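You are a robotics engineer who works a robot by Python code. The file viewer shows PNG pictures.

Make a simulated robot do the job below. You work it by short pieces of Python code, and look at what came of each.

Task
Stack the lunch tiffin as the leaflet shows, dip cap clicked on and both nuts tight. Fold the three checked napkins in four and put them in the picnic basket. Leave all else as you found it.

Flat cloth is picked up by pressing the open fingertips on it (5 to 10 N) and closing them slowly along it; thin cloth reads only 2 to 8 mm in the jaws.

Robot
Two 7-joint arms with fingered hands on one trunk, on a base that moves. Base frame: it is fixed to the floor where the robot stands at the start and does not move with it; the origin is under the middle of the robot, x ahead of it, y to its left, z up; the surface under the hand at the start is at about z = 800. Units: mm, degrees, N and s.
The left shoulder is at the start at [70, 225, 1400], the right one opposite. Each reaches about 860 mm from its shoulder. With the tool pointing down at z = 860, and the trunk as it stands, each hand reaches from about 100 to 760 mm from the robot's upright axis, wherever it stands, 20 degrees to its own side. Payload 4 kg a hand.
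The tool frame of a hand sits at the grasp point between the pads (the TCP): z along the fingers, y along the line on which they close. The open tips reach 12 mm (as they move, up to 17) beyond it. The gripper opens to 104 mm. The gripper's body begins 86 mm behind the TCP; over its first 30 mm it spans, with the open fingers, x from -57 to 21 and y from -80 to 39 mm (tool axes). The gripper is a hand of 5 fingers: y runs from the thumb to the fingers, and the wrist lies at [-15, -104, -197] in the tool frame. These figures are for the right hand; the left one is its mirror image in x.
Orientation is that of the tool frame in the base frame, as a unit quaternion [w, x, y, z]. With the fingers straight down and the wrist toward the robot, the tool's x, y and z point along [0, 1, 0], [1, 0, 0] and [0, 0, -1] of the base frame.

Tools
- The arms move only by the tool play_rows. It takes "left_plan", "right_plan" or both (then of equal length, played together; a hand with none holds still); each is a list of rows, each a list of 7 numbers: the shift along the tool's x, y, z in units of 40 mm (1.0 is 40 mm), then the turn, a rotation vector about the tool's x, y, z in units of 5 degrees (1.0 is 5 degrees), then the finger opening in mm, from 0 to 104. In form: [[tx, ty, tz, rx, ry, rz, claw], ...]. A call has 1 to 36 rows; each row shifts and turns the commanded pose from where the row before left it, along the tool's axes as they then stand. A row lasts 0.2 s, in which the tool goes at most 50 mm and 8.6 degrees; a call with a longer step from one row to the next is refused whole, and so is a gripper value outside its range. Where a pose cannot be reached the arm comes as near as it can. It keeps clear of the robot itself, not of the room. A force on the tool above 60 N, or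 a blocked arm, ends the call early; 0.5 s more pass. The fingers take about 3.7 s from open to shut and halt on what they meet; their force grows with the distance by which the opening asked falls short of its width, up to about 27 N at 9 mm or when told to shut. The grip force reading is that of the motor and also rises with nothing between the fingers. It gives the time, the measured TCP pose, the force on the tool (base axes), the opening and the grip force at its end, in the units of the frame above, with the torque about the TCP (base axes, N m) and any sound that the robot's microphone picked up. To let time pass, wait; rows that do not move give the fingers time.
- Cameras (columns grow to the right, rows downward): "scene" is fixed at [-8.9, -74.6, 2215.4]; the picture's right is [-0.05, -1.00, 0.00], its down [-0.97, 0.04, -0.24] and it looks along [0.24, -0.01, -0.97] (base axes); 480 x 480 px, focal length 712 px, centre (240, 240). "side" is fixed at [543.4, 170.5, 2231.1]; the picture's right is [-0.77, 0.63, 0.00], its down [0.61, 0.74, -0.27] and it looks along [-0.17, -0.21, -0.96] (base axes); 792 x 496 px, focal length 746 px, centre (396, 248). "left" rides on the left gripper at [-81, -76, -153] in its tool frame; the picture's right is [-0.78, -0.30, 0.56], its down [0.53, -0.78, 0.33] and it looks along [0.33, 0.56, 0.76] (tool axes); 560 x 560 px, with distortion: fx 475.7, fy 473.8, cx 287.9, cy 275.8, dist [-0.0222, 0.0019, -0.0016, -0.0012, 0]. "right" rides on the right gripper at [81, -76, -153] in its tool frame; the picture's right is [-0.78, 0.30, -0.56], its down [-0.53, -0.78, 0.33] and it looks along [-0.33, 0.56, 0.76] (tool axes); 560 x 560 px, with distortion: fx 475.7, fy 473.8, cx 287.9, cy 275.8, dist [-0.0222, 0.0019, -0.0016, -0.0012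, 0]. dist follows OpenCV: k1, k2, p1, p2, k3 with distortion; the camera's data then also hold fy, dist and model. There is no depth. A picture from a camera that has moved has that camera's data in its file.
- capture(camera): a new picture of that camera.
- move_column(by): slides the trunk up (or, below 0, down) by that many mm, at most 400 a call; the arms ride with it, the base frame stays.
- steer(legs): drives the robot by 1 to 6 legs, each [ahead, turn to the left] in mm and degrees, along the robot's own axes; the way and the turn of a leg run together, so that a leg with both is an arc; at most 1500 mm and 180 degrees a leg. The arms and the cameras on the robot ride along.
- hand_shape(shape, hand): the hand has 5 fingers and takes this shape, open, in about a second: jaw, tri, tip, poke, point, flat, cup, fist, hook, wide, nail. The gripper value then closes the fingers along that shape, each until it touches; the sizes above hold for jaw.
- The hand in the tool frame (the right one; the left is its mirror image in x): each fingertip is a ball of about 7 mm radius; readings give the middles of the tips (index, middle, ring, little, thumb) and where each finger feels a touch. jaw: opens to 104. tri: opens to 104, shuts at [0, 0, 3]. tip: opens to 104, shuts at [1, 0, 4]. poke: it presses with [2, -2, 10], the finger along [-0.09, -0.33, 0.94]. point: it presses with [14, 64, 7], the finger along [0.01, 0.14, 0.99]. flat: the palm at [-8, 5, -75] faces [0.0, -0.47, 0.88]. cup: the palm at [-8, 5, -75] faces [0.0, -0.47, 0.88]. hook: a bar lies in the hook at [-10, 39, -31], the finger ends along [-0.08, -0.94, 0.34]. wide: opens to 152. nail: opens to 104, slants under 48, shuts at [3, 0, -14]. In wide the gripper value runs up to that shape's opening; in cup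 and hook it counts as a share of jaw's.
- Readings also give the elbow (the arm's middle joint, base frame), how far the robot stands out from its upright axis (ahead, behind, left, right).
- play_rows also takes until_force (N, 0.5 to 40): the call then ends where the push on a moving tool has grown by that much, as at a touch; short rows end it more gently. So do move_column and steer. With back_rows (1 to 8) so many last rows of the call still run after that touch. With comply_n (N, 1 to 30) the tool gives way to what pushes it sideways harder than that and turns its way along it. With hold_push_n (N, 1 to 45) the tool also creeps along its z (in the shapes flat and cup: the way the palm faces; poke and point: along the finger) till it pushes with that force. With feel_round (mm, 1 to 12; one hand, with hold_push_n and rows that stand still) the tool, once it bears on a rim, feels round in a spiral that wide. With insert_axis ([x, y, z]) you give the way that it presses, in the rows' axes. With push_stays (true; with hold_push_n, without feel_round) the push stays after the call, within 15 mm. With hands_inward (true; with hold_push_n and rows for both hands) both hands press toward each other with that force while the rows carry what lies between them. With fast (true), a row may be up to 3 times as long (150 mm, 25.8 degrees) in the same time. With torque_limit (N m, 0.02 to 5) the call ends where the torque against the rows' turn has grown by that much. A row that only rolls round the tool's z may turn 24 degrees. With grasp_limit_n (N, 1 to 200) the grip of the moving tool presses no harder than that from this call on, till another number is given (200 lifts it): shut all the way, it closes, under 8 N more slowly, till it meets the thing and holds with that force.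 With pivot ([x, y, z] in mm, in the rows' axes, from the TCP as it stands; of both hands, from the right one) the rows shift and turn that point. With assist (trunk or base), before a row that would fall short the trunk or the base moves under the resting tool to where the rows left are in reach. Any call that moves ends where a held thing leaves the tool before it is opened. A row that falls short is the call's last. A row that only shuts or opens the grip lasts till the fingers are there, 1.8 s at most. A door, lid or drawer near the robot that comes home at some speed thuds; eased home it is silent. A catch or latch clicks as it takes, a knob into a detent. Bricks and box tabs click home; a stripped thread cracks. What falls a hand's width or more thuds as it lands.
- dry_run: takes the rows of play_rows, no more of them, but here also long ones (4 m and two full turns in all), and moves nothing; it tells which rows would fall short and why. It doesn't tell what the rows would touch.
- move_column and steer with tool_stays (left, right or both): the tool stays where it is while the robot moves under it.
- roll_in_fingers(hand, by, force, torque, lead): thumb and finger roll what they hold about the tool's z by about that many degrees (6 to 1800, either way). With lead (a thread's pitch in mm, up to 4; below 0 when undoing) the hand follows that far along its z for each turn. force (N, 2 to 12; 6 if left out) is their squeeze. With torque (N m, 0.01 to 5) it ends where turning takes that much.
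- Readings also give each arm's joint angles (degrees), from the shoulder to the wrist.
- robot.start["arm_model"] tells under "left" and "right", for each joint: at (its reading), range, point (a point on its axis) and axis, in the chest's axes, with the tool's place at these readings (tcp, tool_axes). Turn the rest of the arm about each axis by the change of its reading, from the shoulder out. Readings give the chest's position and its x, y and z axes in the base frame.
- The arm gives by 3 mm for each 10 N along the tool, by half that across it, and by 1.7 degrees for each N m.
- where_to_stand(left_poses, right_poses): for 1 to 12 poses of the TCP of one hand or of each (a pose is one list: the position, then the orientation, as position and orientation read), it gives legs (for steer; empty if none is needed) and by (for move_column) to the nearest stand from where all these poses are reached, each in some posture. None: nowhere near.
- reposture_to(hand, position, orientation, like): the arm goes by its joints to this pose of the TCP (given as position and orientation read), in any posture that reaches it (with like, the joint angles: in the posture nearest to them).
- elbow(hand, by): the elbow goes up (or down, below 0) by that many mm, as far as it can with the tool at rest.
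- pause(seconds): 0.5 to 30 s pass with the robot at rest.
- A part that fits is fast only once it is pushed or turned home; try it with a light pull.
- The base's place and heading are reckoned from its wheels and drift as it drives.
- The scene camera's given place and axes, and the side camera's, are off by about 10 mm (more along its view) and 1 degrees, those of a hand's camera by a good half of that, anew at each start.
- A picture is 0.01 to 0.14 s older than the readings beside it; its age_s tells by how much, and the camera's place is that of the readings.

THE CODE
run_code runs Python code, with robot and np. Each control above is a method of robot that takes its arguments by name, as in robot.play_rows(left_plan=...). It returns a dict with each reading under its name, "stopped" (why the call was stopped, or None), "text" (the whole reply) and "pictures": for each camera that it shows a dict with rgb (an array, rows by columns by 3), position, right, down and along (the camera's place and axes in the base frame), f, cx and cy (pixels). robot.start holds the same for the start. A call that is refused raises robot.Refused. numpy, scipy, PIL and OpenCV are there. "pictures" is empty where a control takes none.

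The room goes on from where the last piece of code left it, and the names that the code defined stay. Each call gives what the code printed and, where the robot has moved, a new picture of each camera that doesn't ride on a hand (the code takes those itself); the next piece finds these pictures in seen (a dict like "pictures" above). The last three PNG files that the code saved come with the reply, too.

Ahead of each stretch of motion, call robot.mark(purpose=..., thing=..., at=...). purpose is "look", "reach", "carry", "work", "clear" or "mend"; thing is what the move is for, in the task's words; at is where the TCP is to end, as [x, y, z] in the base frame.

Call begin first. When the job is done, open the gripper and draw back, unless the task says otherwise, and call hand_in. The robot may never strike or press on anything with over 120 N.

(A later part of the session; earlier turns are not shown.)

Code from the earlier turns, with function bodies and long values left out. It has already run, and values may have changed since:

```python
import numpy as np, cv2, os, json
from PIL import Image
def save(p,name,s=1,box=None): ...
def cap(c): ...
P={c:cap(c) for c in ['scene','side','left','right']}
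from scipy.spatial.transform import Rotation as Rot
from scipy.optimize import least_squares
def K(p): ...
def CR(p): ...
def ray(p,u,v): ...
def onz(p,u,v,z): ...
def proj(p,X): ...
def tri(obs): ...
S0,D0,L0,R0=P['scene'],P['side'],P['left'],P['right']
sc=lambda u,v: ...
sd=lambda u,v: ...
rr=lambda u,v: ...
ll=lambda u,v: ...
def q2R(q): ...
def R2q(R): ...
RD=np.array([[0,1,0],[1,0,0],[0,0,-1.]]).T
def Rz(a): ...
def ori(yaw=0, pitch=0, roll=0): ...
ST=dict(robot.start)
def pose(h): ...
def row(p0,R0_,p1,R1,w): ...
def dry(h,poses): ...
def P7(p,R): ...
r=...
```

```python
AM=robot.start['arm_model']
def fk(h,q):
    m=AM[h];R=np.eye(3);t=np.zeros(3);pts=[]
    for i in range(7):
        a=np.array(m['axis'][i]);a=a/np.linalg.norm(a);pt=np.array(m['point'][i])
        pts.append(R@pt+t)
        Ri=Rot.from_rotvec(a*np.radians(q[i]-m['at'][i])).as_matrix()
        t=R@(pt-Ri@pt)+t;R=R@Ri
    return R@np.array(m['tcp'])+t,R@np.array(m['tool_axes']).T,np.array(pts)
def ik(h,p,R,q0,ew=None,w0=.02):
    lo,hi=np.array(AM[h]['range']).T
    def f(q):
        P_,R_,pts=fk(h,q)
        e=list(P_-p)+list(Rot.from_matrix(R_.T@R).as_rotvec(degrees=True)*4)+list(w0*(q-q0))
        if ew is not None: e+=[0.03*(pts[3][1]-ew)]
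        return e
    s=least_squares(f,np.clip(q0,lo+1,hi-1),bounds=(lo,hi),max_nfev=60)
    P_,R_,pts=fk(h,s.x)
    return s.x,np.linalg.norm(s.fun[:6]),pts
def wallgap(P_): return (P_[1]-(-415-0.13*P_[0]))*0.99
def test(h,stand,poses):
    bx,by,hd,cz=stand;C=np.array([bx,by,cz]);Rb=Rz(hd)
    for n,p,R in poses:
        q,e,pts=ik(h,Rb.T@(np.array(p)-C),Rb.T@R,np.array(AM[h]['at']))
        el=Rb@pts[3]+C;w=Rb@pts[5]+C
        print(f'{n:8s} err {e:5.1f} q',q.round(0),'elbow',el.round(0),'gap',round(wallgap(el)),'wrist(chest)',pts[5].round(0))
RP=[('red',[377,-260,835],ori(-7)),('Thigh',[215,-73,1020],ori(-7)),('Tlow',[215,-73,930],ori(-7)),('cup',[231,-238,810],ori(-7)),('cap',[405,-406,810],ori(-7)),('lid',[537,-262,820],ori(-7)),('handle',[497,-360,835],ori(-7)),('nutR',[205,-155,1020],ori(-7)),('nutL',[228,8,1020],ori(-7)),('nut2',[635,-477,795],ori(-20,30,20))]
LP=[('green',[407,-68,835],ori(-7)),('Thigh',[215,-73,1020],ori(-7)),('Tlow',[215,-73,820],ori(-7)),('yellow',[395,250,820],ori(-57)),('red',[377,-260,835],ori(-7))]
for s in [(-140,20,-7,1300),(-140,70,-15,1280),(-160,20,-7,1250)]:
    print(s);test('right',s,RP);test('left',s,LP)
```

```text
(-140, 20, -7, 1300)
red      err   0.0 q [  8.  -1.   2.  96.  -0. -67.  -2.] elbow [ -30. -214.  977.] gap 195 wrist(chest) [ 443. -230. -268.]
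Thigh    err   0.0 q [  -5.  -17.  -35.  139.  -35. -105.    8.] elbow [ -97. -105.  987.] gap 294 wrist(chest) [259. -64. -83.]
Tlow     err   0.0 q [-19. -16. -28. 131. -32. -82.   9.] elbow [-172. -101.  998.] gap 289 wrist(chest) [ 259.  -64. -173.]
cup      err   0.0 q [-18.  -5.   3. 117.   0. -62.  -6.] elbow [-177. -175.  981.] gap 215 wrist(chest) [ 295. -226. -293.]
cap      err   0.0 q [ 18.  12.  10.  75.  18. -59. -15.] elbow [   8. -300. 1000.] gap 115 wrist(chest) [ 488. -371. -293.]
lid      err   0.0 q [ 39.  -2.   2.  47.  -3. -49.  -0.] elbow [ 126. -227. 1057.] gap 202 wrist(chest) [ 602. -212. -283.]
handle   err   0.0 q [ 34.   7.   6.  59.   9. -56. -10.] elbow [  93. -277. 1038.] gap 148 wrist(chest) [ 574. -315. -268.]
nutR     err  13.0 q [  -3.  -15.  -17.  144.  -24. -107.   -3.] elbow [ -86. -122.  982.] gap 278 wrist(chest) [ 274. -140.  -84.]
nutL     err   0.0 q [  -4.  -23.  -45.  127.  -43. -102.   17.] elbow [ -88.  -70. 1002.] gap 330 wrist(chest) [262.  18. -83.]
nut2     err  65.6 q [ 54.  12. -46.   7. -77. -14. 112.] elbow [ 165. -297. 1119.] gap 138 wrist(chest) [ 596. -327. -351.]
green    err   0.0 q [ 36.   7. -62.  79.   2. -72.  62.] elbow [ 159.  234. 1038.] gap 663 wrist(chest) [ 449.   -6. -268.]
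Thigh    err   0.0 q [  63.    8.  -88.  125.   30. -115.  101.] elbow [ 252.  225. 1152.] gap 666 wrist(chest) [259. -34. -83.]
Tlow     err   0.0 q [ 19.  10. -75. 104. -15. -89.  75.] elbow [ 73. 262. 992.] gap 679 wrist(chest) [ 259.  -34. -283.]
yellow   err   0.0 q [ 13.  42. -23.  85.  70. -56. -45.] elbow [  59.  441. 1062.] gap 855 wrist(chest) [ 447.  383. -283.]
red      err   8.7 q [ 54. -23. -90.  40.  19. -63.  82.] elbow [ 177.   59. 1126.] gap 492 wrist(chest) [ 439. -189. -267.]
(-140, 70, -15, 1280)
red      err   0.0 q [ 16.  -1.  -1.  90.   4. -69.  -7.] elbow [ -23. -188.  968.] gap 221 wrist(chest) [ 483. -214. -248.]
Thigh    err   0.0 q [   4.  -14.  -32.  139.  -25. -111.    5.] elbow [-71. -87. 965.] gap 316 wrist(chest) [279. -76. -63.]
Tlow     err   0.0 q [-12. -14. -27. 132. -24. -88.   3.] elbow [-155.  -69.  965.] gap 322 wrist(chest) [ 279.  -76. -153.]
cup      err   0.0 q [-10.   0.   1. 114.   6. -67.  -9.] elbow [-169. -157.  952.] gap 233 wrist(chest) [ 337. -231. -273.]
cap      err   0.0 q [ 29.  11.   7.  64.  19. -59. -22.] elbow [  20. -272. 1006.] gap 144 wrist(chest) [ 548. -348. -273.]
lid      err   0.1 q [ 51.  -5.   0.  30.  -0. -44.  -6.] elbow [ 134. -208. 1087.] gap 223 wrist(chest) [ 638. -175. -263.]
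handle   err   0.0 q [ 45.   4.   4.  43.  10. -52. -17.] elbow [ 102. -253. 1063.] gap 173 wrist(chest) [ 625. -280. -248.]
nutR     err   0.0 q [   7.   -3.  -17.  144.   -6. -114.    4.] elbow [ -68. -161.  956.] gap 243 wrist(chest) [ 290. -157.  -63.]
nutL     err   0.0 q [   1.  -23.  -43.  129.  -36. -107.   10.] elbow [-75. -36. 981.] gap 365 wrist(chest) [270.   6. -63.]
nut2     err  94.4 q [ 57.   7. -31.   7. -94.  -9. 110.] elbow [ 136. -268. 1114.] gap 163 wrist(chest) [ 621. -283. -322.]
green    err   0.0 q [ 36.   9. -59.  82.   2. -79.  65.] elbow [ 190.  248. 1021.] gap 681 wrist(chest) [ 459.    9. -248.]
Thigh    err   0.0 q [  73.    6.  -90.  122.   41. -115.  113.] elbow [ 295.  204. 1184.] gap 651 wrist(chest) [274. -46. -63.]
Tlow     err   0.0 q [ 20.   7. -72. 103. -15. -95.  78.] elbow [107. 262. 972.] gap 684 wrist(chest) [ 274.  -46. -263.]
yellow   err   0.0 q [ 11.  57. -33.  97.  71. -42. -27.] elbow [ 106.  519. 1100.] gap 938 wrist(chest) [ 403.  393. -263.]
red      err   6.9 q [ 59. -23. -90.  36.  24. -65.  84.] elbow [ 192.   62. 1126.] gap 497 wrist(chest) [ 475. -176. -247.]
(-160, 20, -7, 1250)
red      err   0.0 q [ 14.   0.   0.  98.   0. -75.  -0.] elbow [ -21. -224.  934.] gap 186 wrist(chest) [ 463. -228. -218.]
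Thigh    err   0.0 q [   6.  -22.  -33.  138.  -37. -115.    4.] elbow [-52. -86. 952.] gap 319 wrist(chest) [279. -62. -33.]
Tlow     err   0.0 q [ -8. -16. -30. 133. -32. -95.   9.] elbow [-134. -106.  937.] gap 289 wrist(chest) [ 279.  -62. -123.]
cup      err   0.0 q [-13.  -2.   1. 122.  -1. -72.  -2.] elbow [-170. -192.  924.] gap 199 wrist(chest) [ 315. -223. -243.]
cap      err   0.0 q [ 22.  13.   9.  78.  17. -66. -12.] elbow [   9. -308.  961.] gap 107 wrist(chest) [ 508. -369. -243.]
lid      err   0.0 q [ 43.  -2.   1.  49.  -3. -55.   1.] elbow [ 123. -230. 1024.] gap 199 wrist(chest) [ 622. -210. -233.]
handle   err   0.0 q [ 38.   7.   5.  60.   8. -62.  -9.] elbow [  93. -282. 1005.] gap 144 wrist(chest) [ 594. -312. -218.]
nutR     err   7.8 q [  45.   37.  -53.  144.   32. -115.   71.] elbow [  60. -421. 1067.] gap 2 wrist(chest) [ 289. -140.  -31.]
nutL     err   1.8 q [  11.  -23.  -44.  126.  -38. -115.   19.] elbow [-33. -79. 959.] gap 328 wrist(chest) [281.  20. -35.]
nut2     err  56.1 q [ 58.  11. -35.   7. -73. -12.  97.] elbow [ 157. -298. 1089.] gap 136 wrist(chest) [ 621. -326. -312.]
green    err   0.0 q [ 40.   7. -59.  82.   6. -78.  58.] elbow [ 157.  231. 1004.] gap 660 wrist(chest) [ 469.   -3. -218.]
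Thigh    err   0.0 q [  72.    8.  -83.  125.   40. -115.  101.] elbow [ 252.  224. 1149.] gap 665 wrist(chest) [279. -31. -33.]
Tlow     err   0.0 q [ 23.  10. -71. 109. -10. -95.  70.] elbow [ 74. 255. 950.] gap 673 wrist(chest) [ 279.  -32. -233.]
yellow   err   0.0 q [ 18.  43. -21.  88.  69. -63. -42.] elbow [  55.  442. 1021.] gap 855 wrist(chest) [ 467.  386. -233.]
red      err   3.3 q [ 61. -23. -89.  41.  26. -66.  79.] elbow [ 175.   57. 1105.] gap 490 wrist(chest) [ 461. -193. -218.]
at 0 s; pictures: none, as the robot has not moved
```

```python
from scipy.spatial.transform import Slerp
CMD={h:pose(h) for h in('left','right')};WID={'left':104.,'right':104.}
def swivel(h):
    C=np.array(ST['chest position']);A=np.array(ST['chest axes']).T
    _,_,pts=fk(h,ST[h+'_joint angles']);S_,E_,W_=pts[1],pts[3],pts[5]
    d=(W_-S_)/np.linalg.norm(W_-S_);e=E_-S_-d*((E_-S_)@d);dn=np.array([0,0,-1.])+d*d[2];dn/=np.linalg.norm(dn);o=np.cross(d,dn)
    return np.degrees(np.arctan2(e@o,e@dn))*(1 if h=='left' else -1)
def ypr(R):
    M=R@RD.T;a=Rot.from_matrix(M).as_euler('ZXY',degrees=True);return np.array([a[0],-a[2],-a[1]])
def show(r=None,hs=('left','right')):
    if r is not None: print('stopped:',r['stopped'],'| t',r.get('time_s'),'|',{k:v for k,v in r.items() if k not in robot.start})
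    for h in hs:
        p,R=pose(h);print(h,p,'ypr',ypr(R),'dcmd',p-CMD[h][0],'F',ST[h+'_wrist_force'],'T',ST[h+'_ft_torque'],'w',ST[h+'_width'],'g',ST[h+'_grip_force'],'elbow',ST[h+'_elbow'],'gap',round(wallgap(ST[h+'_elbow'])),'sw',round(swivel(h)),'q',ST[h+'_joint angles'])
    print('base',ST['robot x, y, heading'],'chest',ST['chest position'])
def upd(r):
    global LAST;LAST=r
    for k,v in r.items():
        if k in robot.start and k not in('pictures','arm_model'): ST[k]=v
    return r
def sync(*hs):
    for h in hs or('left','right'): CMD[h]=pose(h)
def dense(h,wps,blend):
    pts=[(CMD[h][0],CMD[h][1],WID[h])]
    for w in wps:
        p=np.array(w[0],float) if w[0] is not None else pts[-1][0]
        R=w[1] if len(w)>1 and w[1] is not None else pts[-1][1]
        g=w[2] if len(w)>2 and w[2] is not None else pts[-1][2]
        pts.append((p,R,g))
    def lerp(a,b,t): return (a[0]+(b[0]-a[0])*t,a[1]@Rot.from_rotvec(Rot.from_matrix(a[1].T@b[1]).as_rotvec()*t).as_matrix(),a[2]+(b[2]-a[2])*t)
    L=[max(np.linalg.norm(pts[i+1][0]-pts[i][0]),1e-6) for i in range(len(pts)-1)]
    out=[pts[0]];cur=pts[0]
    for i in range(1,len(pts)):
        if i<len(pts)-1 and blend>0:
            a=lerp(pts[i],pts[i-1],min(.5,blend/L[i-1]));b=lerp(pts[i],pts[i+1],min(.5,blend/L[i]))
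            out+=[lerp(cur,a,t) for t in np.linspace(0,1,25)[1:]]
            out+=[lerp(lerp(a,pts[i],t),lerp(pts[i],b,t),t) for t in np.linspace(0,1,15)[1:]];cur=b
        else:
            out+=[lerp(cur,pts[i],t) for t in np.linspace(0,1,25)[1:]];cur=pts[i]
    return out,lerp
def plan(h,wps,v=38,w=7,blend=40,n=None,ease=True):
    D,lerp=dense(h,wps,blend)
    s=np.cumsum([0]+[max(np.linalg.norm(b[0]-a[0])/v,np.degrees(Rot.from_matrix(a[1].T@b[1]).magnitude())/w,1e-7) for a,b in zip(D,D[1:])])
    need=int(np.ceil(s[-1]+(1.6 if ease and s[-1]>1.2 else 0)));need=max(need,1)
    n=max(n or 0,need)
    wt=np.ones(n)
    if ease and n>=3:
        wt[0]=.5;wt[-1]=.35
        if n>=5: wt[1]=.85;wt[-2]=.72
    T=np.cumsum(wt)/wt.sum()*s[-1];out=[]
    for t in T:
        i=min(max(np.searchsorted(s,t)-1,0),len(D)-2);out.append(lerp(D[i],D[i+1],min(1,(t-s[i])/(s[i+1]-s[i]))))
    return out
def torows(h,pl):
    p,R=CMD[h];rows=[]
    for p1,R1,g in pl: rows.append(row(p,R,p1,R1,float(g)));p,R=p1,R1
    return rows
def mv(left=None,right=None,v=38,w=7,blend=40,n=None,ease=True,hold=0,check=True,only_check=False,quiet=False,**kw):
    W={h:x for h,x in(('left',left),('right',right)) if x is not None}
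    N=max(len(plan(h,x,v,w,blend,n,ease)) for h,x in W.items())
    PL={h:plan(h,x,v,w,blend,N,ease) for h,x in W.items()}
    for h in PL: PL[h]+= [PL[h][-1]]*hold
    A={h+'_plan':torows(h,PL[h]) for h in PL}
    if check or only_check:
        d=robot.dry_run(**{k:x[:36] for k,x in A.items()})
        bad=[l for l in d['text'].split('\n') if 'fall short: row' in l]
        if only_check: print(N,'rows',d['text']);return
        if bad: print(d['text']);raise RuntimeError('short')
    for i in range(0,N+hold,36):
        r=upd(robot.play_rows(**{k:x[i:i+36] for k,x in A.items()},**kw))
        if r['stopped']: break
    for h in PL:
        WID[h]=PL[h][-1][2]
        if r['stopped'] or 'hold_push_n' in kw or 'comply_n' in kw: sync(h)
        else: CMD[h]=PL[h][-1][:2]
    if not quiet: show(r,tuple(PL))
    return r
SH=[]
def shot(*cs):
    o=[]
    for c in cs:
        p=cap(c);p['cam']=c;p['base']=list(ST['robot x, y, heading']);p['id']=len(SH)
        if c in('left','right'): p['tool']=pose(c);p['tips']=ST[c+'_fingertips']
        SH.append(p);o.append(p)
    print('shots',[(p['id'],p['cam']) for p in o])
    return o[0] if len(o)==1 else o
shot('scene','side','left','right')
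print(swivel('left'),swivel('right'))
robot.mark(purpose='reach',thing='tiffin tins (right elbow in from the wall first)',at=[337,-381,1012])
r=upd(robot.elbow(hand='right',by=-35));show(r)
```

```text
shots [(0, 'scene'), (1, 'side'), (2, 'left'), (3, 'right')]
37.41183908231972 36.195732726361
stopped: None | t 1.0 | {}
left [441.1  -8.  973.3] ypr [-0.2 -0.  -0. ] dcmd [ 0.4  0.3 -0.2] F [0.1, 0.1, -0.5] T [-0.01, 0.0, -0.04] w 103.5 g 0.1 elbow [224.0, 291.0, 1116.0] gap 728 sw 37 q [26.9, 14.7, -65.5, 106.8, -3.2, -89.3, 66.3]
right [ 337.3 -381.  1012.2] ypr [ 0.   0.1 -0.1] dcmd [0.6 0.2 0. ] F [0.4, 1.0, -0.6] T [-0.26, 0.06, -0.07] w 103.7 g 0.1 elbow [-16.0, -258.0, 1083.0] gap 153 sw 18 q [-17.9, 3.7, 37.4, 130.7, 32.0, -84.1, -24.8]
base [-4.2, -1.2, 0.1] chest [0.5, 0.3, 1400.6]
at 1 s; pictures: scene, side
```

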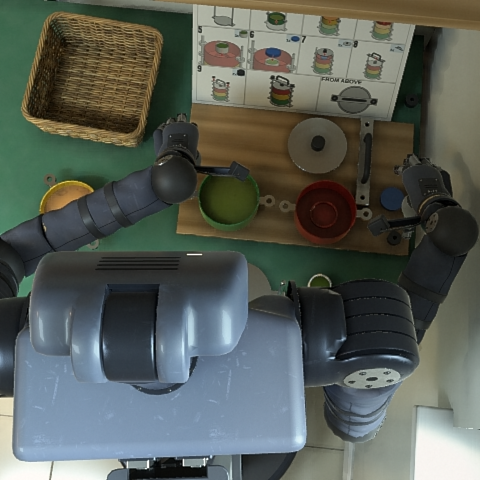

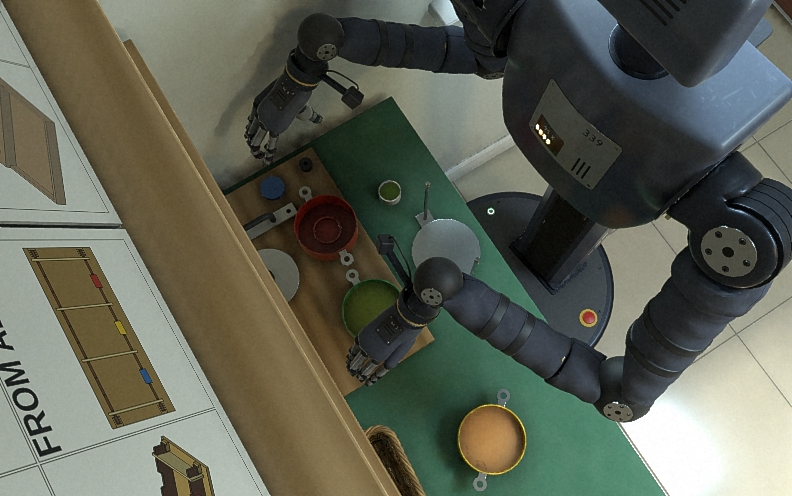

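```python
robot.mark(purpose='reach',thing='green tin',at=[410,-50,950])
r=mv(left=[([412,-50,955],ori(-6))],right=[([365,-330,1012],ori(-7))])
s=shot('scene','side','left','right');save(s[2],'a.png',1.6);save(s[3],'b.png',1.6)
for u,v in[(415,405),(452,410),(452,428),(452,360),(415,479)]:
    o,d=ray(S0,u,v);t=(-415-0.13*o[0]-o[1])/(d[1]+0.13*d[0]);print(o+t*d)
o,d=ray(D0,432,10);t=(-415-0.13*o[0]-o[1])/(d[1]+0.13*d[0]);print(o+t*d)
```

```text
stopped: None | t 2.2 | {"left joints allow a turn about the tool's z of": [240.0, -40.0], "right joints allow a turn about the tool's z of": [30.0, -240.0]}
left [412.  -50.2 954.9] ypr [-5.6 -0.  -0.2] dcmd [ 0.  -0.2 -0.1] F [-1.4, -0.5, 0.8] T [0.06, -0.13, 0.02] w 103.5 g 0.1 elbow [217.0, 268.0, 1108.0] gap 704 sw 35 q [25.6, 10.7, -70.4, 103.9, -6.0, -87.0, 66.0]
right [ 364.9 -329.7 1012. ] ypr [-7.2 -0.2  0.1] dcmd [-0.1  0.3  0. ] F [1.2, -1.4, -1.6] T [0.17, 0.08, 0.02] w 103.7 g 0.0 elbow [-16.0, -265.0, 1084.0] gap 146 sw 15 q [-18.4, 5.6, 21.3, 133.6, 16.4, -80.9, -5.0]
base [-4.2, -1.2, 0.1] chest [0.1, -0.3, 1400.3]
shots [(4, 'scene'), (5, 'side'), (6, 'left'), (7, 'right')]
[  -7.3 -414.   800.3]
[ -18.  -412.7 1048.5]
[ -45.6 -409.1 1049.7]
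[  60.7 -422.9 1045. ]
[-141.8 -396.6  814.5]
[ -21.9 -412.2 1000.5]
at 2 s; pictures: scene, side, a.png, b.png
```

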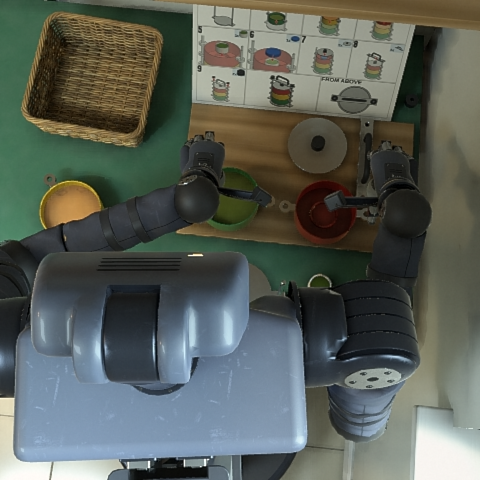

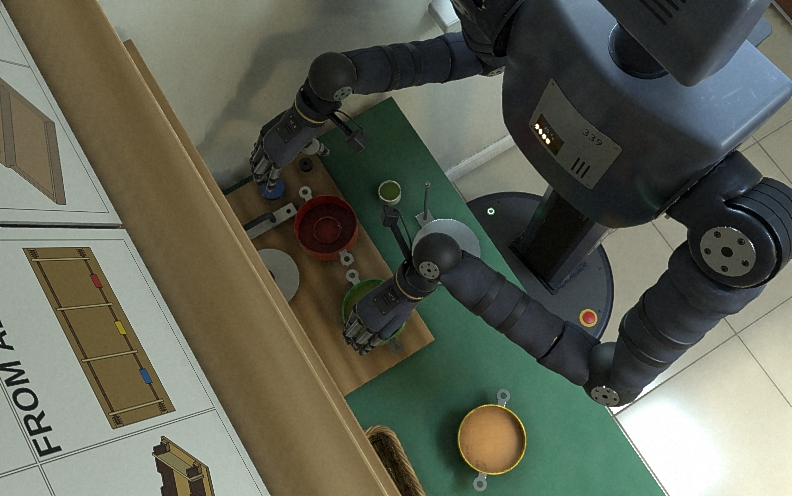

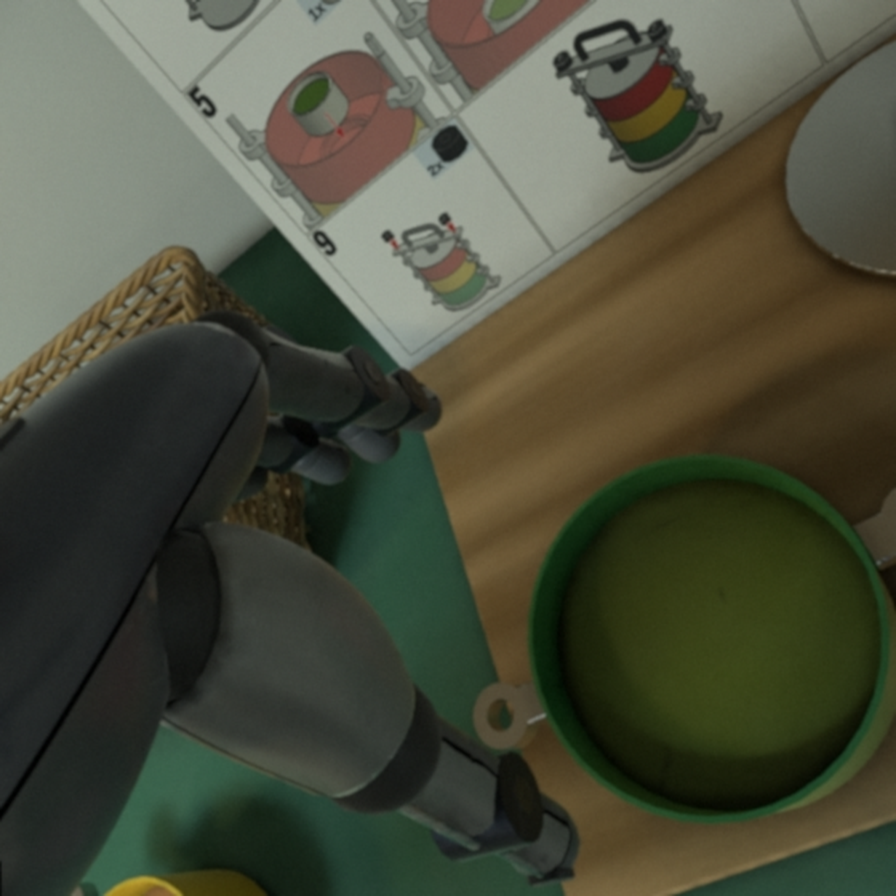

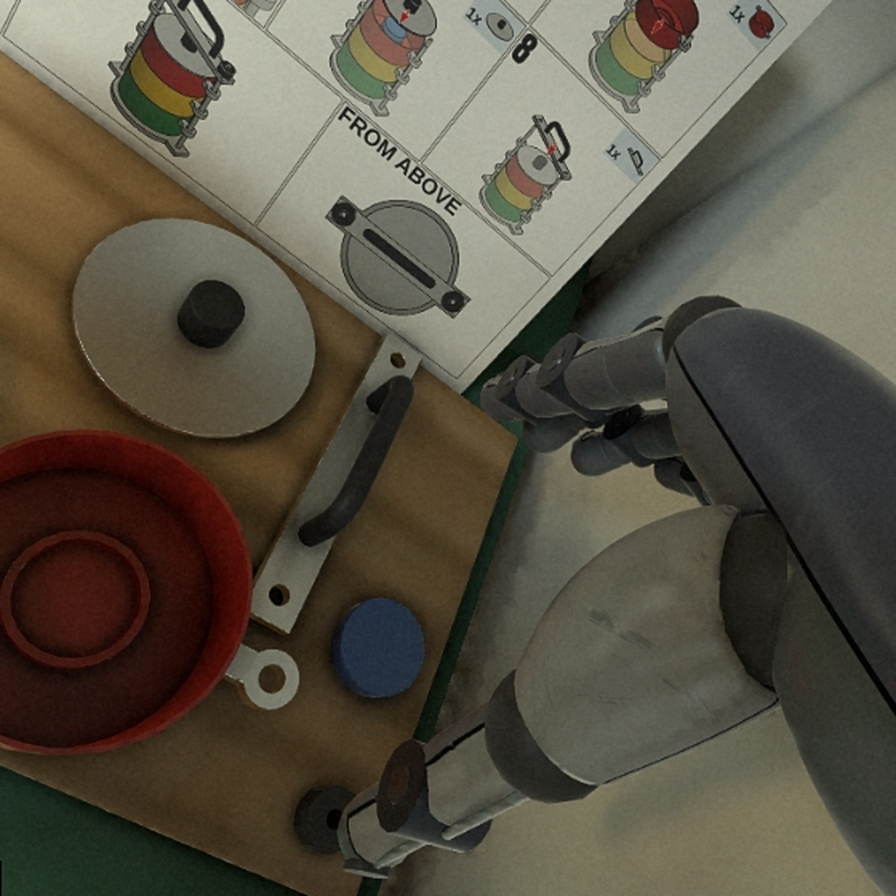

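```python
robot.mark(purpose='reach',thing='green tin (stand back from the tiffin frame)',at=[412,-50,955])
r=upd(robot.steer(legs=[[-165,-10]],tool_stays='both'));show(r);sync()
s=shot('scene','side','left','right');save(s[0],'a.png',4,(150,120,420,390));save(s[1],'b.png',3,(330,0,630,300));save(s[2],'c.png',1.6)
```

```text
stopped: None | t 6.4 | {}
left [409.6 -49.1 954.9] ypr [-6.2 -0.2  0. ] dcmd [-2.4  0.9 -0.1] F [-0.7, -1.0, 2.7] T [0.11, 0.03, -0.1] w 103.5 g 0.1 elbow [153.0, 247.0, 1148.0] gap 675 sw 44 q [37.2, 13.1, -58.0, 82.8, 6.3, -73.8, 59.8]
right [ 362.6 -329.1 1012. ] ypr [-7.1  0.2 -0. ] dcmd [-2.4  0.9  0. ] F [0.1, 0.8, -0.5] T [-0.13, -0.06, -0.07] w 103.7 g 0.0 elbow [-25.0, -271.0, 1094.0] gap 139 sw 5 q [17.7, 5.5, 2.3, 97.6, 7.8, -78.5, -4.2]
base [-168.2, 15.9, -10.1] chest [-166.5, 15.4, 1400.3]
shots [(8, 'scene'), (9, 'side'), (10, 'left'), (11, 'right')]
at 6 s; pictures: scene, side, a.png, b.png, c.png
```

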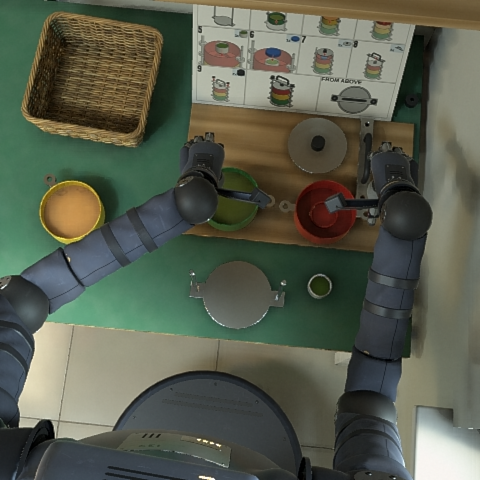

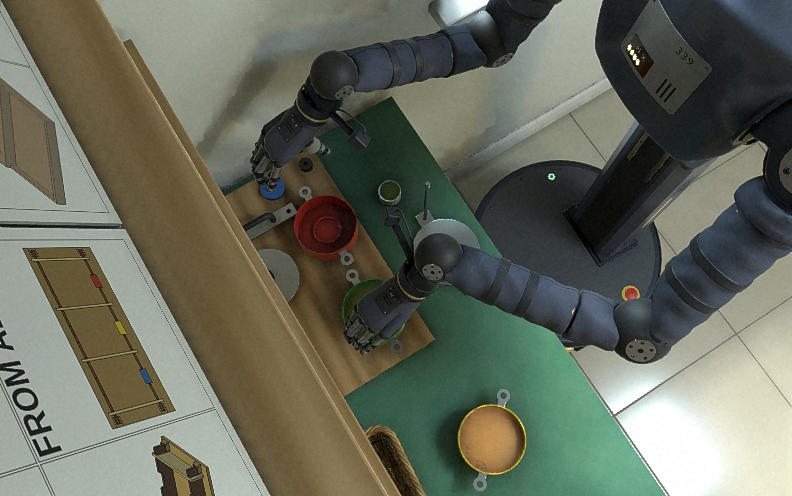

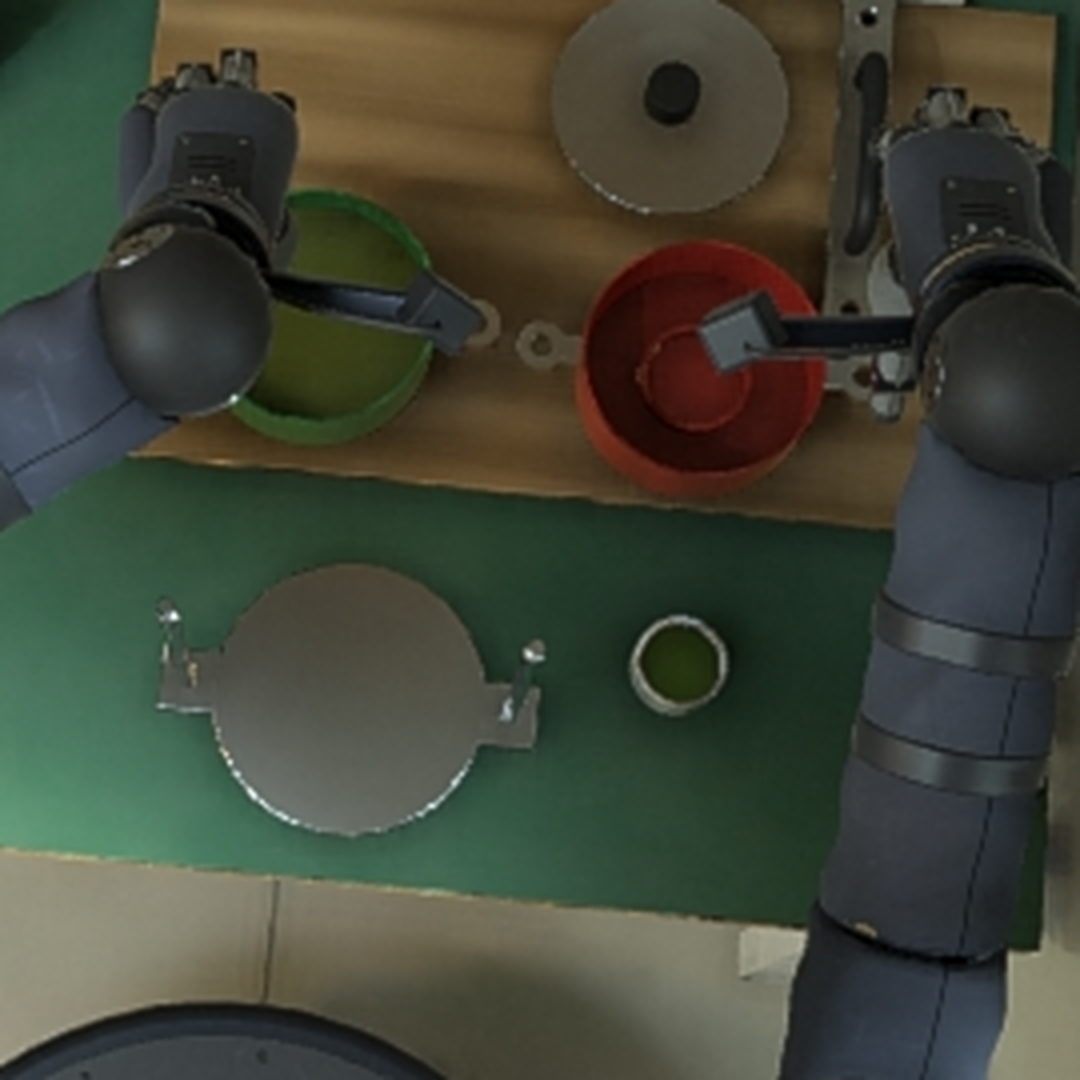

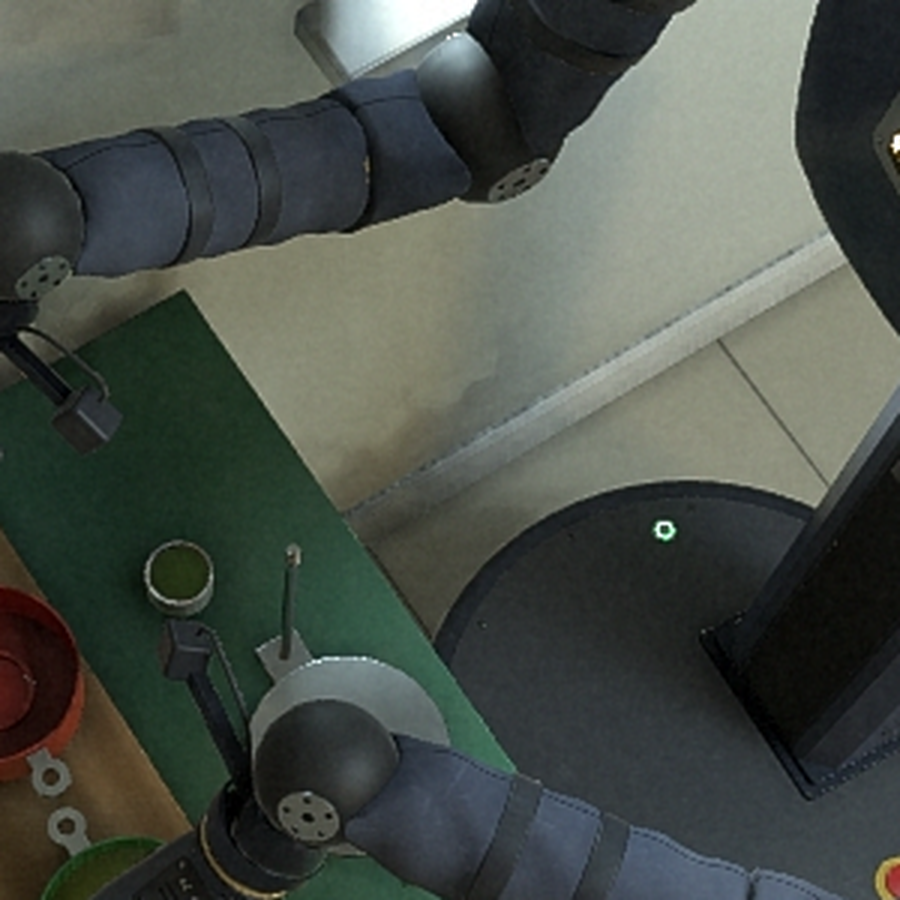

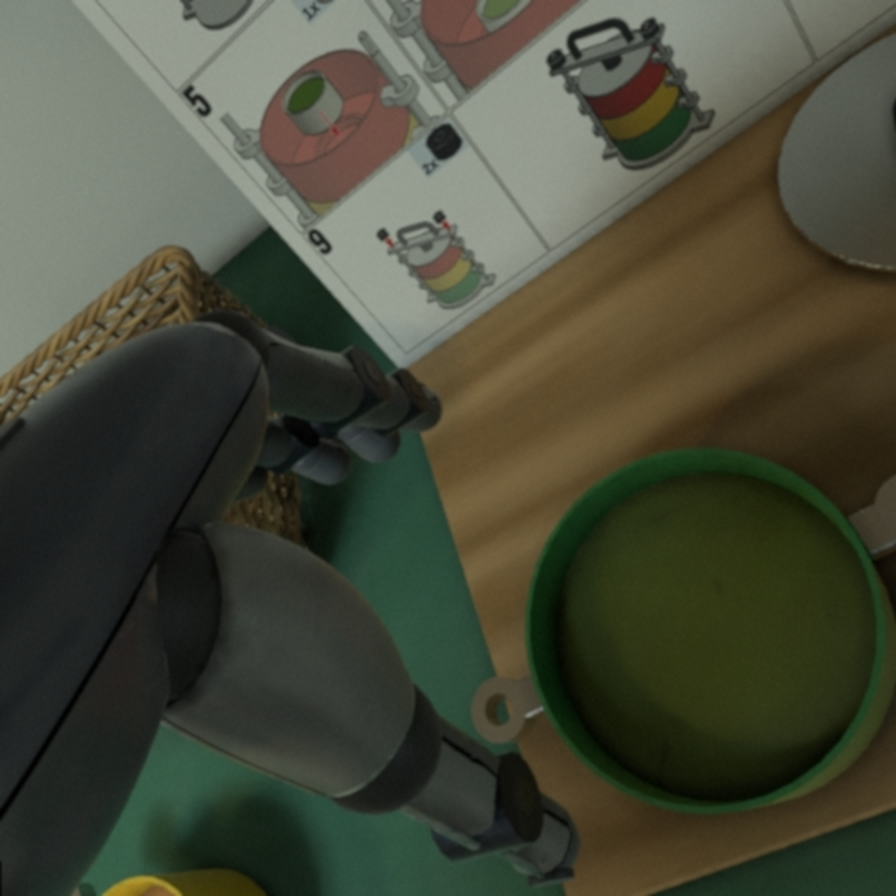

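```python
from PIL import ImageDraw
def view(p,box,s,name=None,marks=(),curves=(),gain=1.0,gamma=1.0,grid=10):
    x0,y0,x1,y1=box
    a=np.asarray(p['rgb']).astype(np.float32)
    M=np.array([[s,0,-x0*s],[0,s,-y0*s]],float)
    b=cv2.warpAffine(a,M,(int((x1-x0)*s),int((y1-y0)*s)),flags=cv2.INTER_CUBIC)
    b=np.clip(255*(np.clip(b*gain,0,255)/255)**gamma,0,255).astype(np.uint8)
    im=Image.fromarray(b);d=ImageDraw.Draw(im)
    if grid:
        for x in range(int(np.ceil(x0/grid)*grid),int(x1),grid): d.line([((x-x0)*s,0),((x-x0)*s,7)],fill=(255,255,0));d.text(((x-x0)*s+2,7),str(x),fill=(255,255,0))
        for y in range(int(np.ceil(y0/grid)*grid),int(y1),grid): d.line([(0,(y-y0)*s),(7,(y-y0)*s)],fill=(255,255,0));d.text((9,(y-y0)*s-5),str(y),fill=(255,255,0))
    for u,v in marks:
        x,y=(u-x0)*s,(v-y0)*s;d.line([(x-5,y),(x+5,y)],fill=(255,0,255));d.line([(x,y-5),(x,y+5)],fill=(255,0,255))
    for c in curves:
        for u,v in c:
            x,y=(u-x0)*s,(v-y0)*s;d.ellipse([x-1,y-1,x+1,y+1],fill=(0,255,255))
    if name: im.save(name)
    return im
def tile(ims,name,cols=None):
    cols=cols or len(ims);w=max(i.width for i in ims);h=max(i.height for i in ims);rows=-(-len(ims)//cols)
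    T=Image.new('RGB',(w*cols,h*rows))
    for k,i in enumerate(ims): T.paste(i,(w*(k%cols),h*(k//cols)))
    T.save(name)
def circ(c,r,R=np.eye(3),n=60,a0=0,a1=360):
    t=np.radians(np.linspace(a0,a1,n,endpoint=False));return np.array(c)+(np.stack([r*np.cos(t),r*np.sin(t),0*t],1))@R.T
def sph(p,c,r,n=30):
    d=np.array(c)-p['position'];d/=np.linalg.norm(d);a=np.cross(d,[0,0,1.]);a/=np.linalg.norm(a);b=np.cross(d,a)
    return proj(p,circ(c,r,np.array([a,b,d]).T,n))
ims=[]
for i,bx,bt in[(10,(170,210,290,320),(300,460,380,560)),(11,(285,210,405,320),(195,460,275,560))]:
    p=SH[i];tp,tR=p['tool'];T=[tp+tR@np.array(t) for t in p['tips']]
    print(tR.T@(p['position']-tp),(CR(p)@tR).round(4).tolist())
    cs=[sph(p,t,7) for t in T]
    ims+=[view(p,bx,5,curves=cs,gain=1.6),view(p,bt,5.5,curves=cs,gain=1.6)]
tile(ims,'a.png',2)
ims=[]
for i in(8,9):
    p=SH[i]
    for h,sg in(('left',1),('right',-1)):
        tp,tR=pose(h);w=tp+tR@np.array([15*sg,-104,-197]);u,v=proj(p,w)[0]
        ims.append(view(p,(int(u)-45,int(v)-45,int(u)+45,int(v)+45),6,curves=[sph(p,w,36)],marks=[(u,v)],gain=1.8))
tile(ims,'b.png',2)
```

```text
[ -80.9  -76.5 -152.7] [[-0.7765, -0.2959, 0.5563], [0.5346, -0.7768, 0.3329], [0.3337, 0.5559, 0.7614]]
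[  80.8  -76.4 -152.8] [[-0.7759, 0.2971, -0.5565], [-0.5354, -0.7766, 0.3319], [-0.3336, 0.5555, 0.7617]]
at 6 s; pictures: a.png, b.png
```

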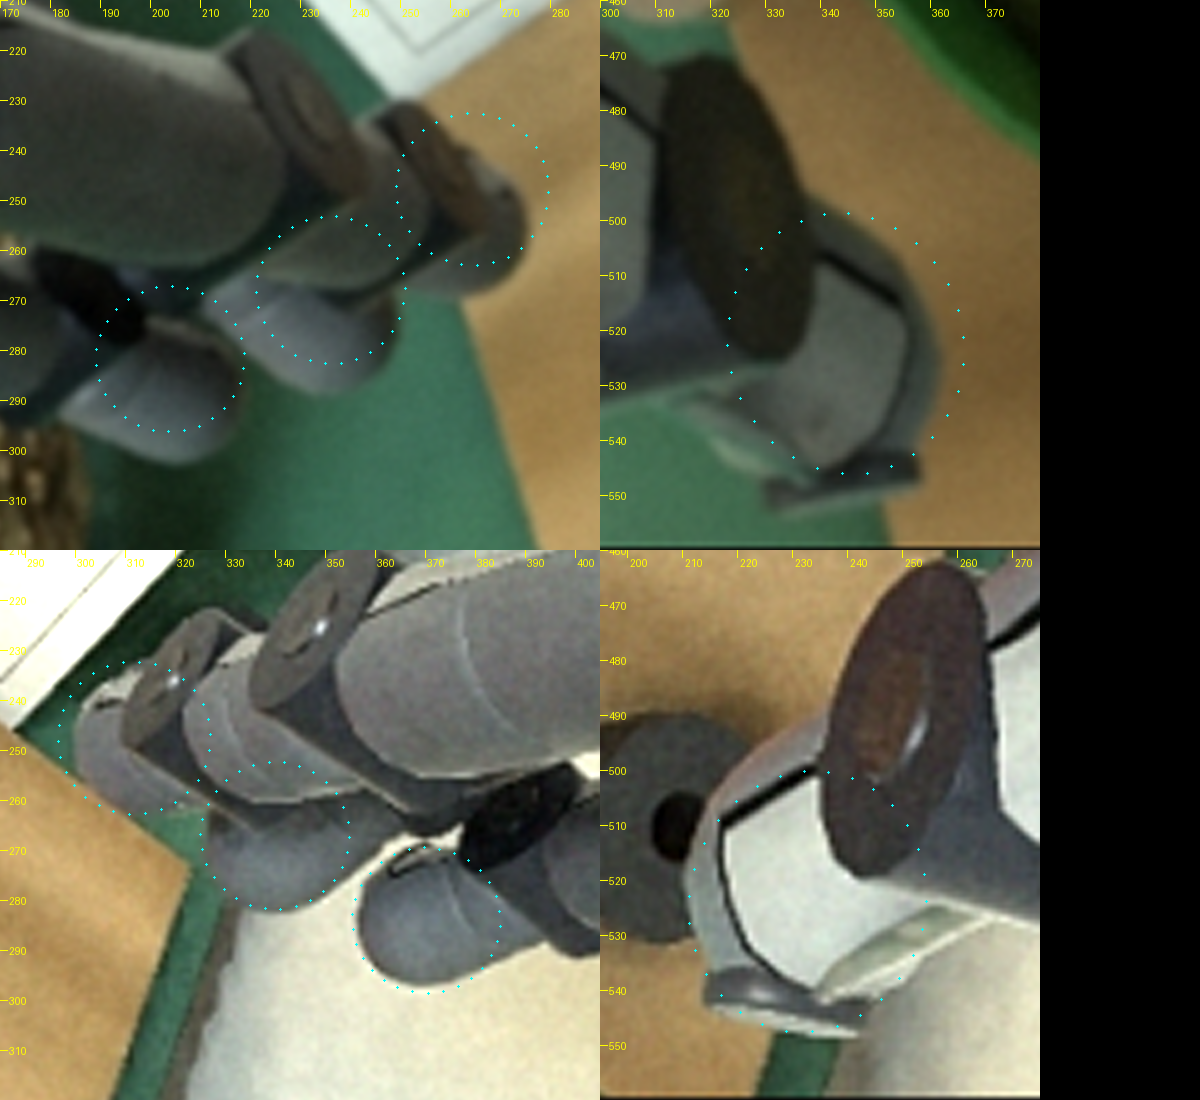

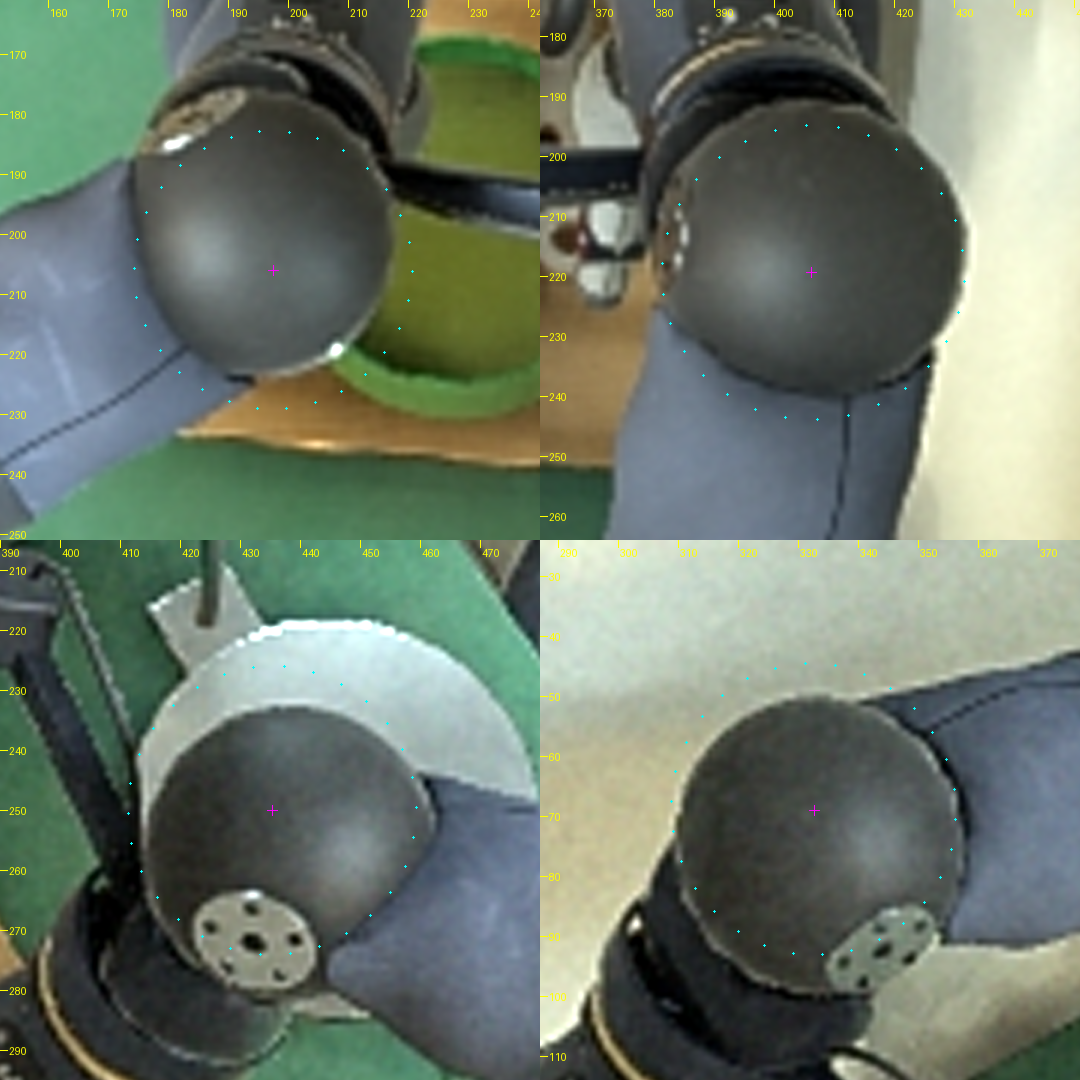

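```python
from scipy.ndimage import map_coordinates, gaussian_filter
def edges(p,C,k=3,closed=True,sig=0.7,pol=0):
    if '_g' not in p: p['_g']=np.sqrt(np.asarray(p['rgb'],float)+4)*16
    G=p['_g'];C=np.asarray(C)
    T=(np.roll(C,-1,0)-np.roll(C,1,0)) if closed else np.gradient(C,axis=0)
    T/=np.linalg.norm(T,axis=1)[:,None];N=np.stack([T[:,1],-T[:,0]],1)
    if closed and np.mean(np.sum(N*(C-C.mean(0)),1))<0: N=-N
    ts=np.arange(-k-1.5,k+1.51,.2);prof=0
    for o in(-1,0,1):
        X=C[:,None,:]+ts[None,:,None]*N[:,None,:]+o*T[:,None,:]
        prof=prof+np.stack([map_coordinates(G[...,c],[X[...,1],X[...,0]],order=1,mode='nearest') for c in range(3)],-1)/3
    g=gaussian_filter(prof,(0,sig/.2,0),order=(0,1,0),mode='nearest')*5
    m=np.linalg.norm(g,axis=2) if pol==0 else np.maximum(pol*g.sum(2)/1.73,0)
    m[:,np.abs(ts)>k]=0;i=m.argmax(1);st=m.max(1)
    H,W_=G.shape[:2];ok=(C[:,0]>2)&(C[:,0]<W_-3)&(C[:,1]>2)&(C[:,1]<H-3)&(np.abs(ts[i])<k-.15)
    return C+ts[i][:,None]*N,N,st*ok
def fitcurve(p,fn,x0,ks=(4,2.5,1.5),mask=None,pol=0,closed=True,prior=None,sig=.7):
    x=np.array(x0,float)
    for k in ks:
        E,N,st=edges(p,fn(x),k,closed,sig,pol)
        w=np.clip(st/max(np.percentile(st,70),1e-6),0,1)
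        if mask is not None: w=w*mask(E)
        f=lambda y:np.concatenate([np.sum((fn(y)-E)*N,1)*w,[] if prior is None else (y-np.array(x0))*np.array(prior)])
        s=least_squares(f,x,loss='cauchy',f_scale=.35);x=s.x
    res=np.sum((fn(x)-E)*N,1);inl=(np.abs(res)<.6)&(w>.3)
    return x,inl.mean()
def fitball(p,X,r,off=(0,0),ks=(4,2.5,1.5),mask=None):
    C=sph(p,X,r,60);c=proj(p,X)[0]
    fn=lambda x:C+x[:2]
    x,q=fitcurve(p,fn,list(off),ks,mask);return c+x[:2],fn(x),q
def fithole(p,u,v,z,r,ks=(2.5,1.5),pol=0,fixr=False,mask=None,n=60):
    X=onz(p,u,v,z);fn=lambda x:proj(p,circ([x[0],x[1],z],x[2],n=n))
    x,q=fitcurve(p,fn,[X[0],X[1],r],ks,mask,pol,prior=[0,0,10 if fixr else 0.02]);return proj(p,[x[0],x[1],z])[0],fn(x),x,q
def wristpt(tool,h): return tool[0]+tool[1]@np.array([15 if h=='left' else -15,-104.4,-197.2])
OBS=[]  # (shot id, name or ('known',X,stand), u,v,sigma)
ims=[]
for fs,lt,rt in[(0,2,3),(4,6,7),(8,10,11)]:
    for i,off in((fs,(-1,-5)),(fs+1,(1.5,6.5))):
        for h,j in(('left',lt),('right',rt)):
            X=wristpt(SH[j]['tool'],h);c,C,q=fitball(SH[i],X,36,off)
            print(i,h,c-proj(SH[i],X)[0],round(q,2));OBS.append((i,('known',X),c[0],c[1],.4))
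            ims.append(view(SH[i],(int(c[0])-32,int(c[1])-32,int(c[0])+32,int(c[1])+32),4.5,curves=[C],gain=1.8,grid=0))
tile(ims,'a.png',4)
for h in('left','right'):
    m=AM[h];print(np.array(m['tool_axes'])@(np.array(m['point'][5])-m['tcp']))
save(SH[11],'b.png',2);save(SH[10],'c.png',2)
```

```text
0 left [-3.2 -7.6] 0.62
0 right [-1.9 -3.5] 0.52
1 left [3.3 6.9] 0.58
1 right [1.  7.1] 0.58
4 left [-3.2 -7.3] 0.55
4 right [-1.  -4.2] 0.55
5 left [3.2 6.8] 0.53
5 right [1.1 6.4] 0.53
8 left [-3.  -7.5] 0.57
8 right [-0.6 -4.8] 0.53
9 left [2.7 6.8] 0.47
9 right [0.6 6. ] 0.47
[  15.1 -104.5 -197.3]
[ -15.  -104.4 -197.3]
at 6 s; pictures: a.png, b.png, c.png
```

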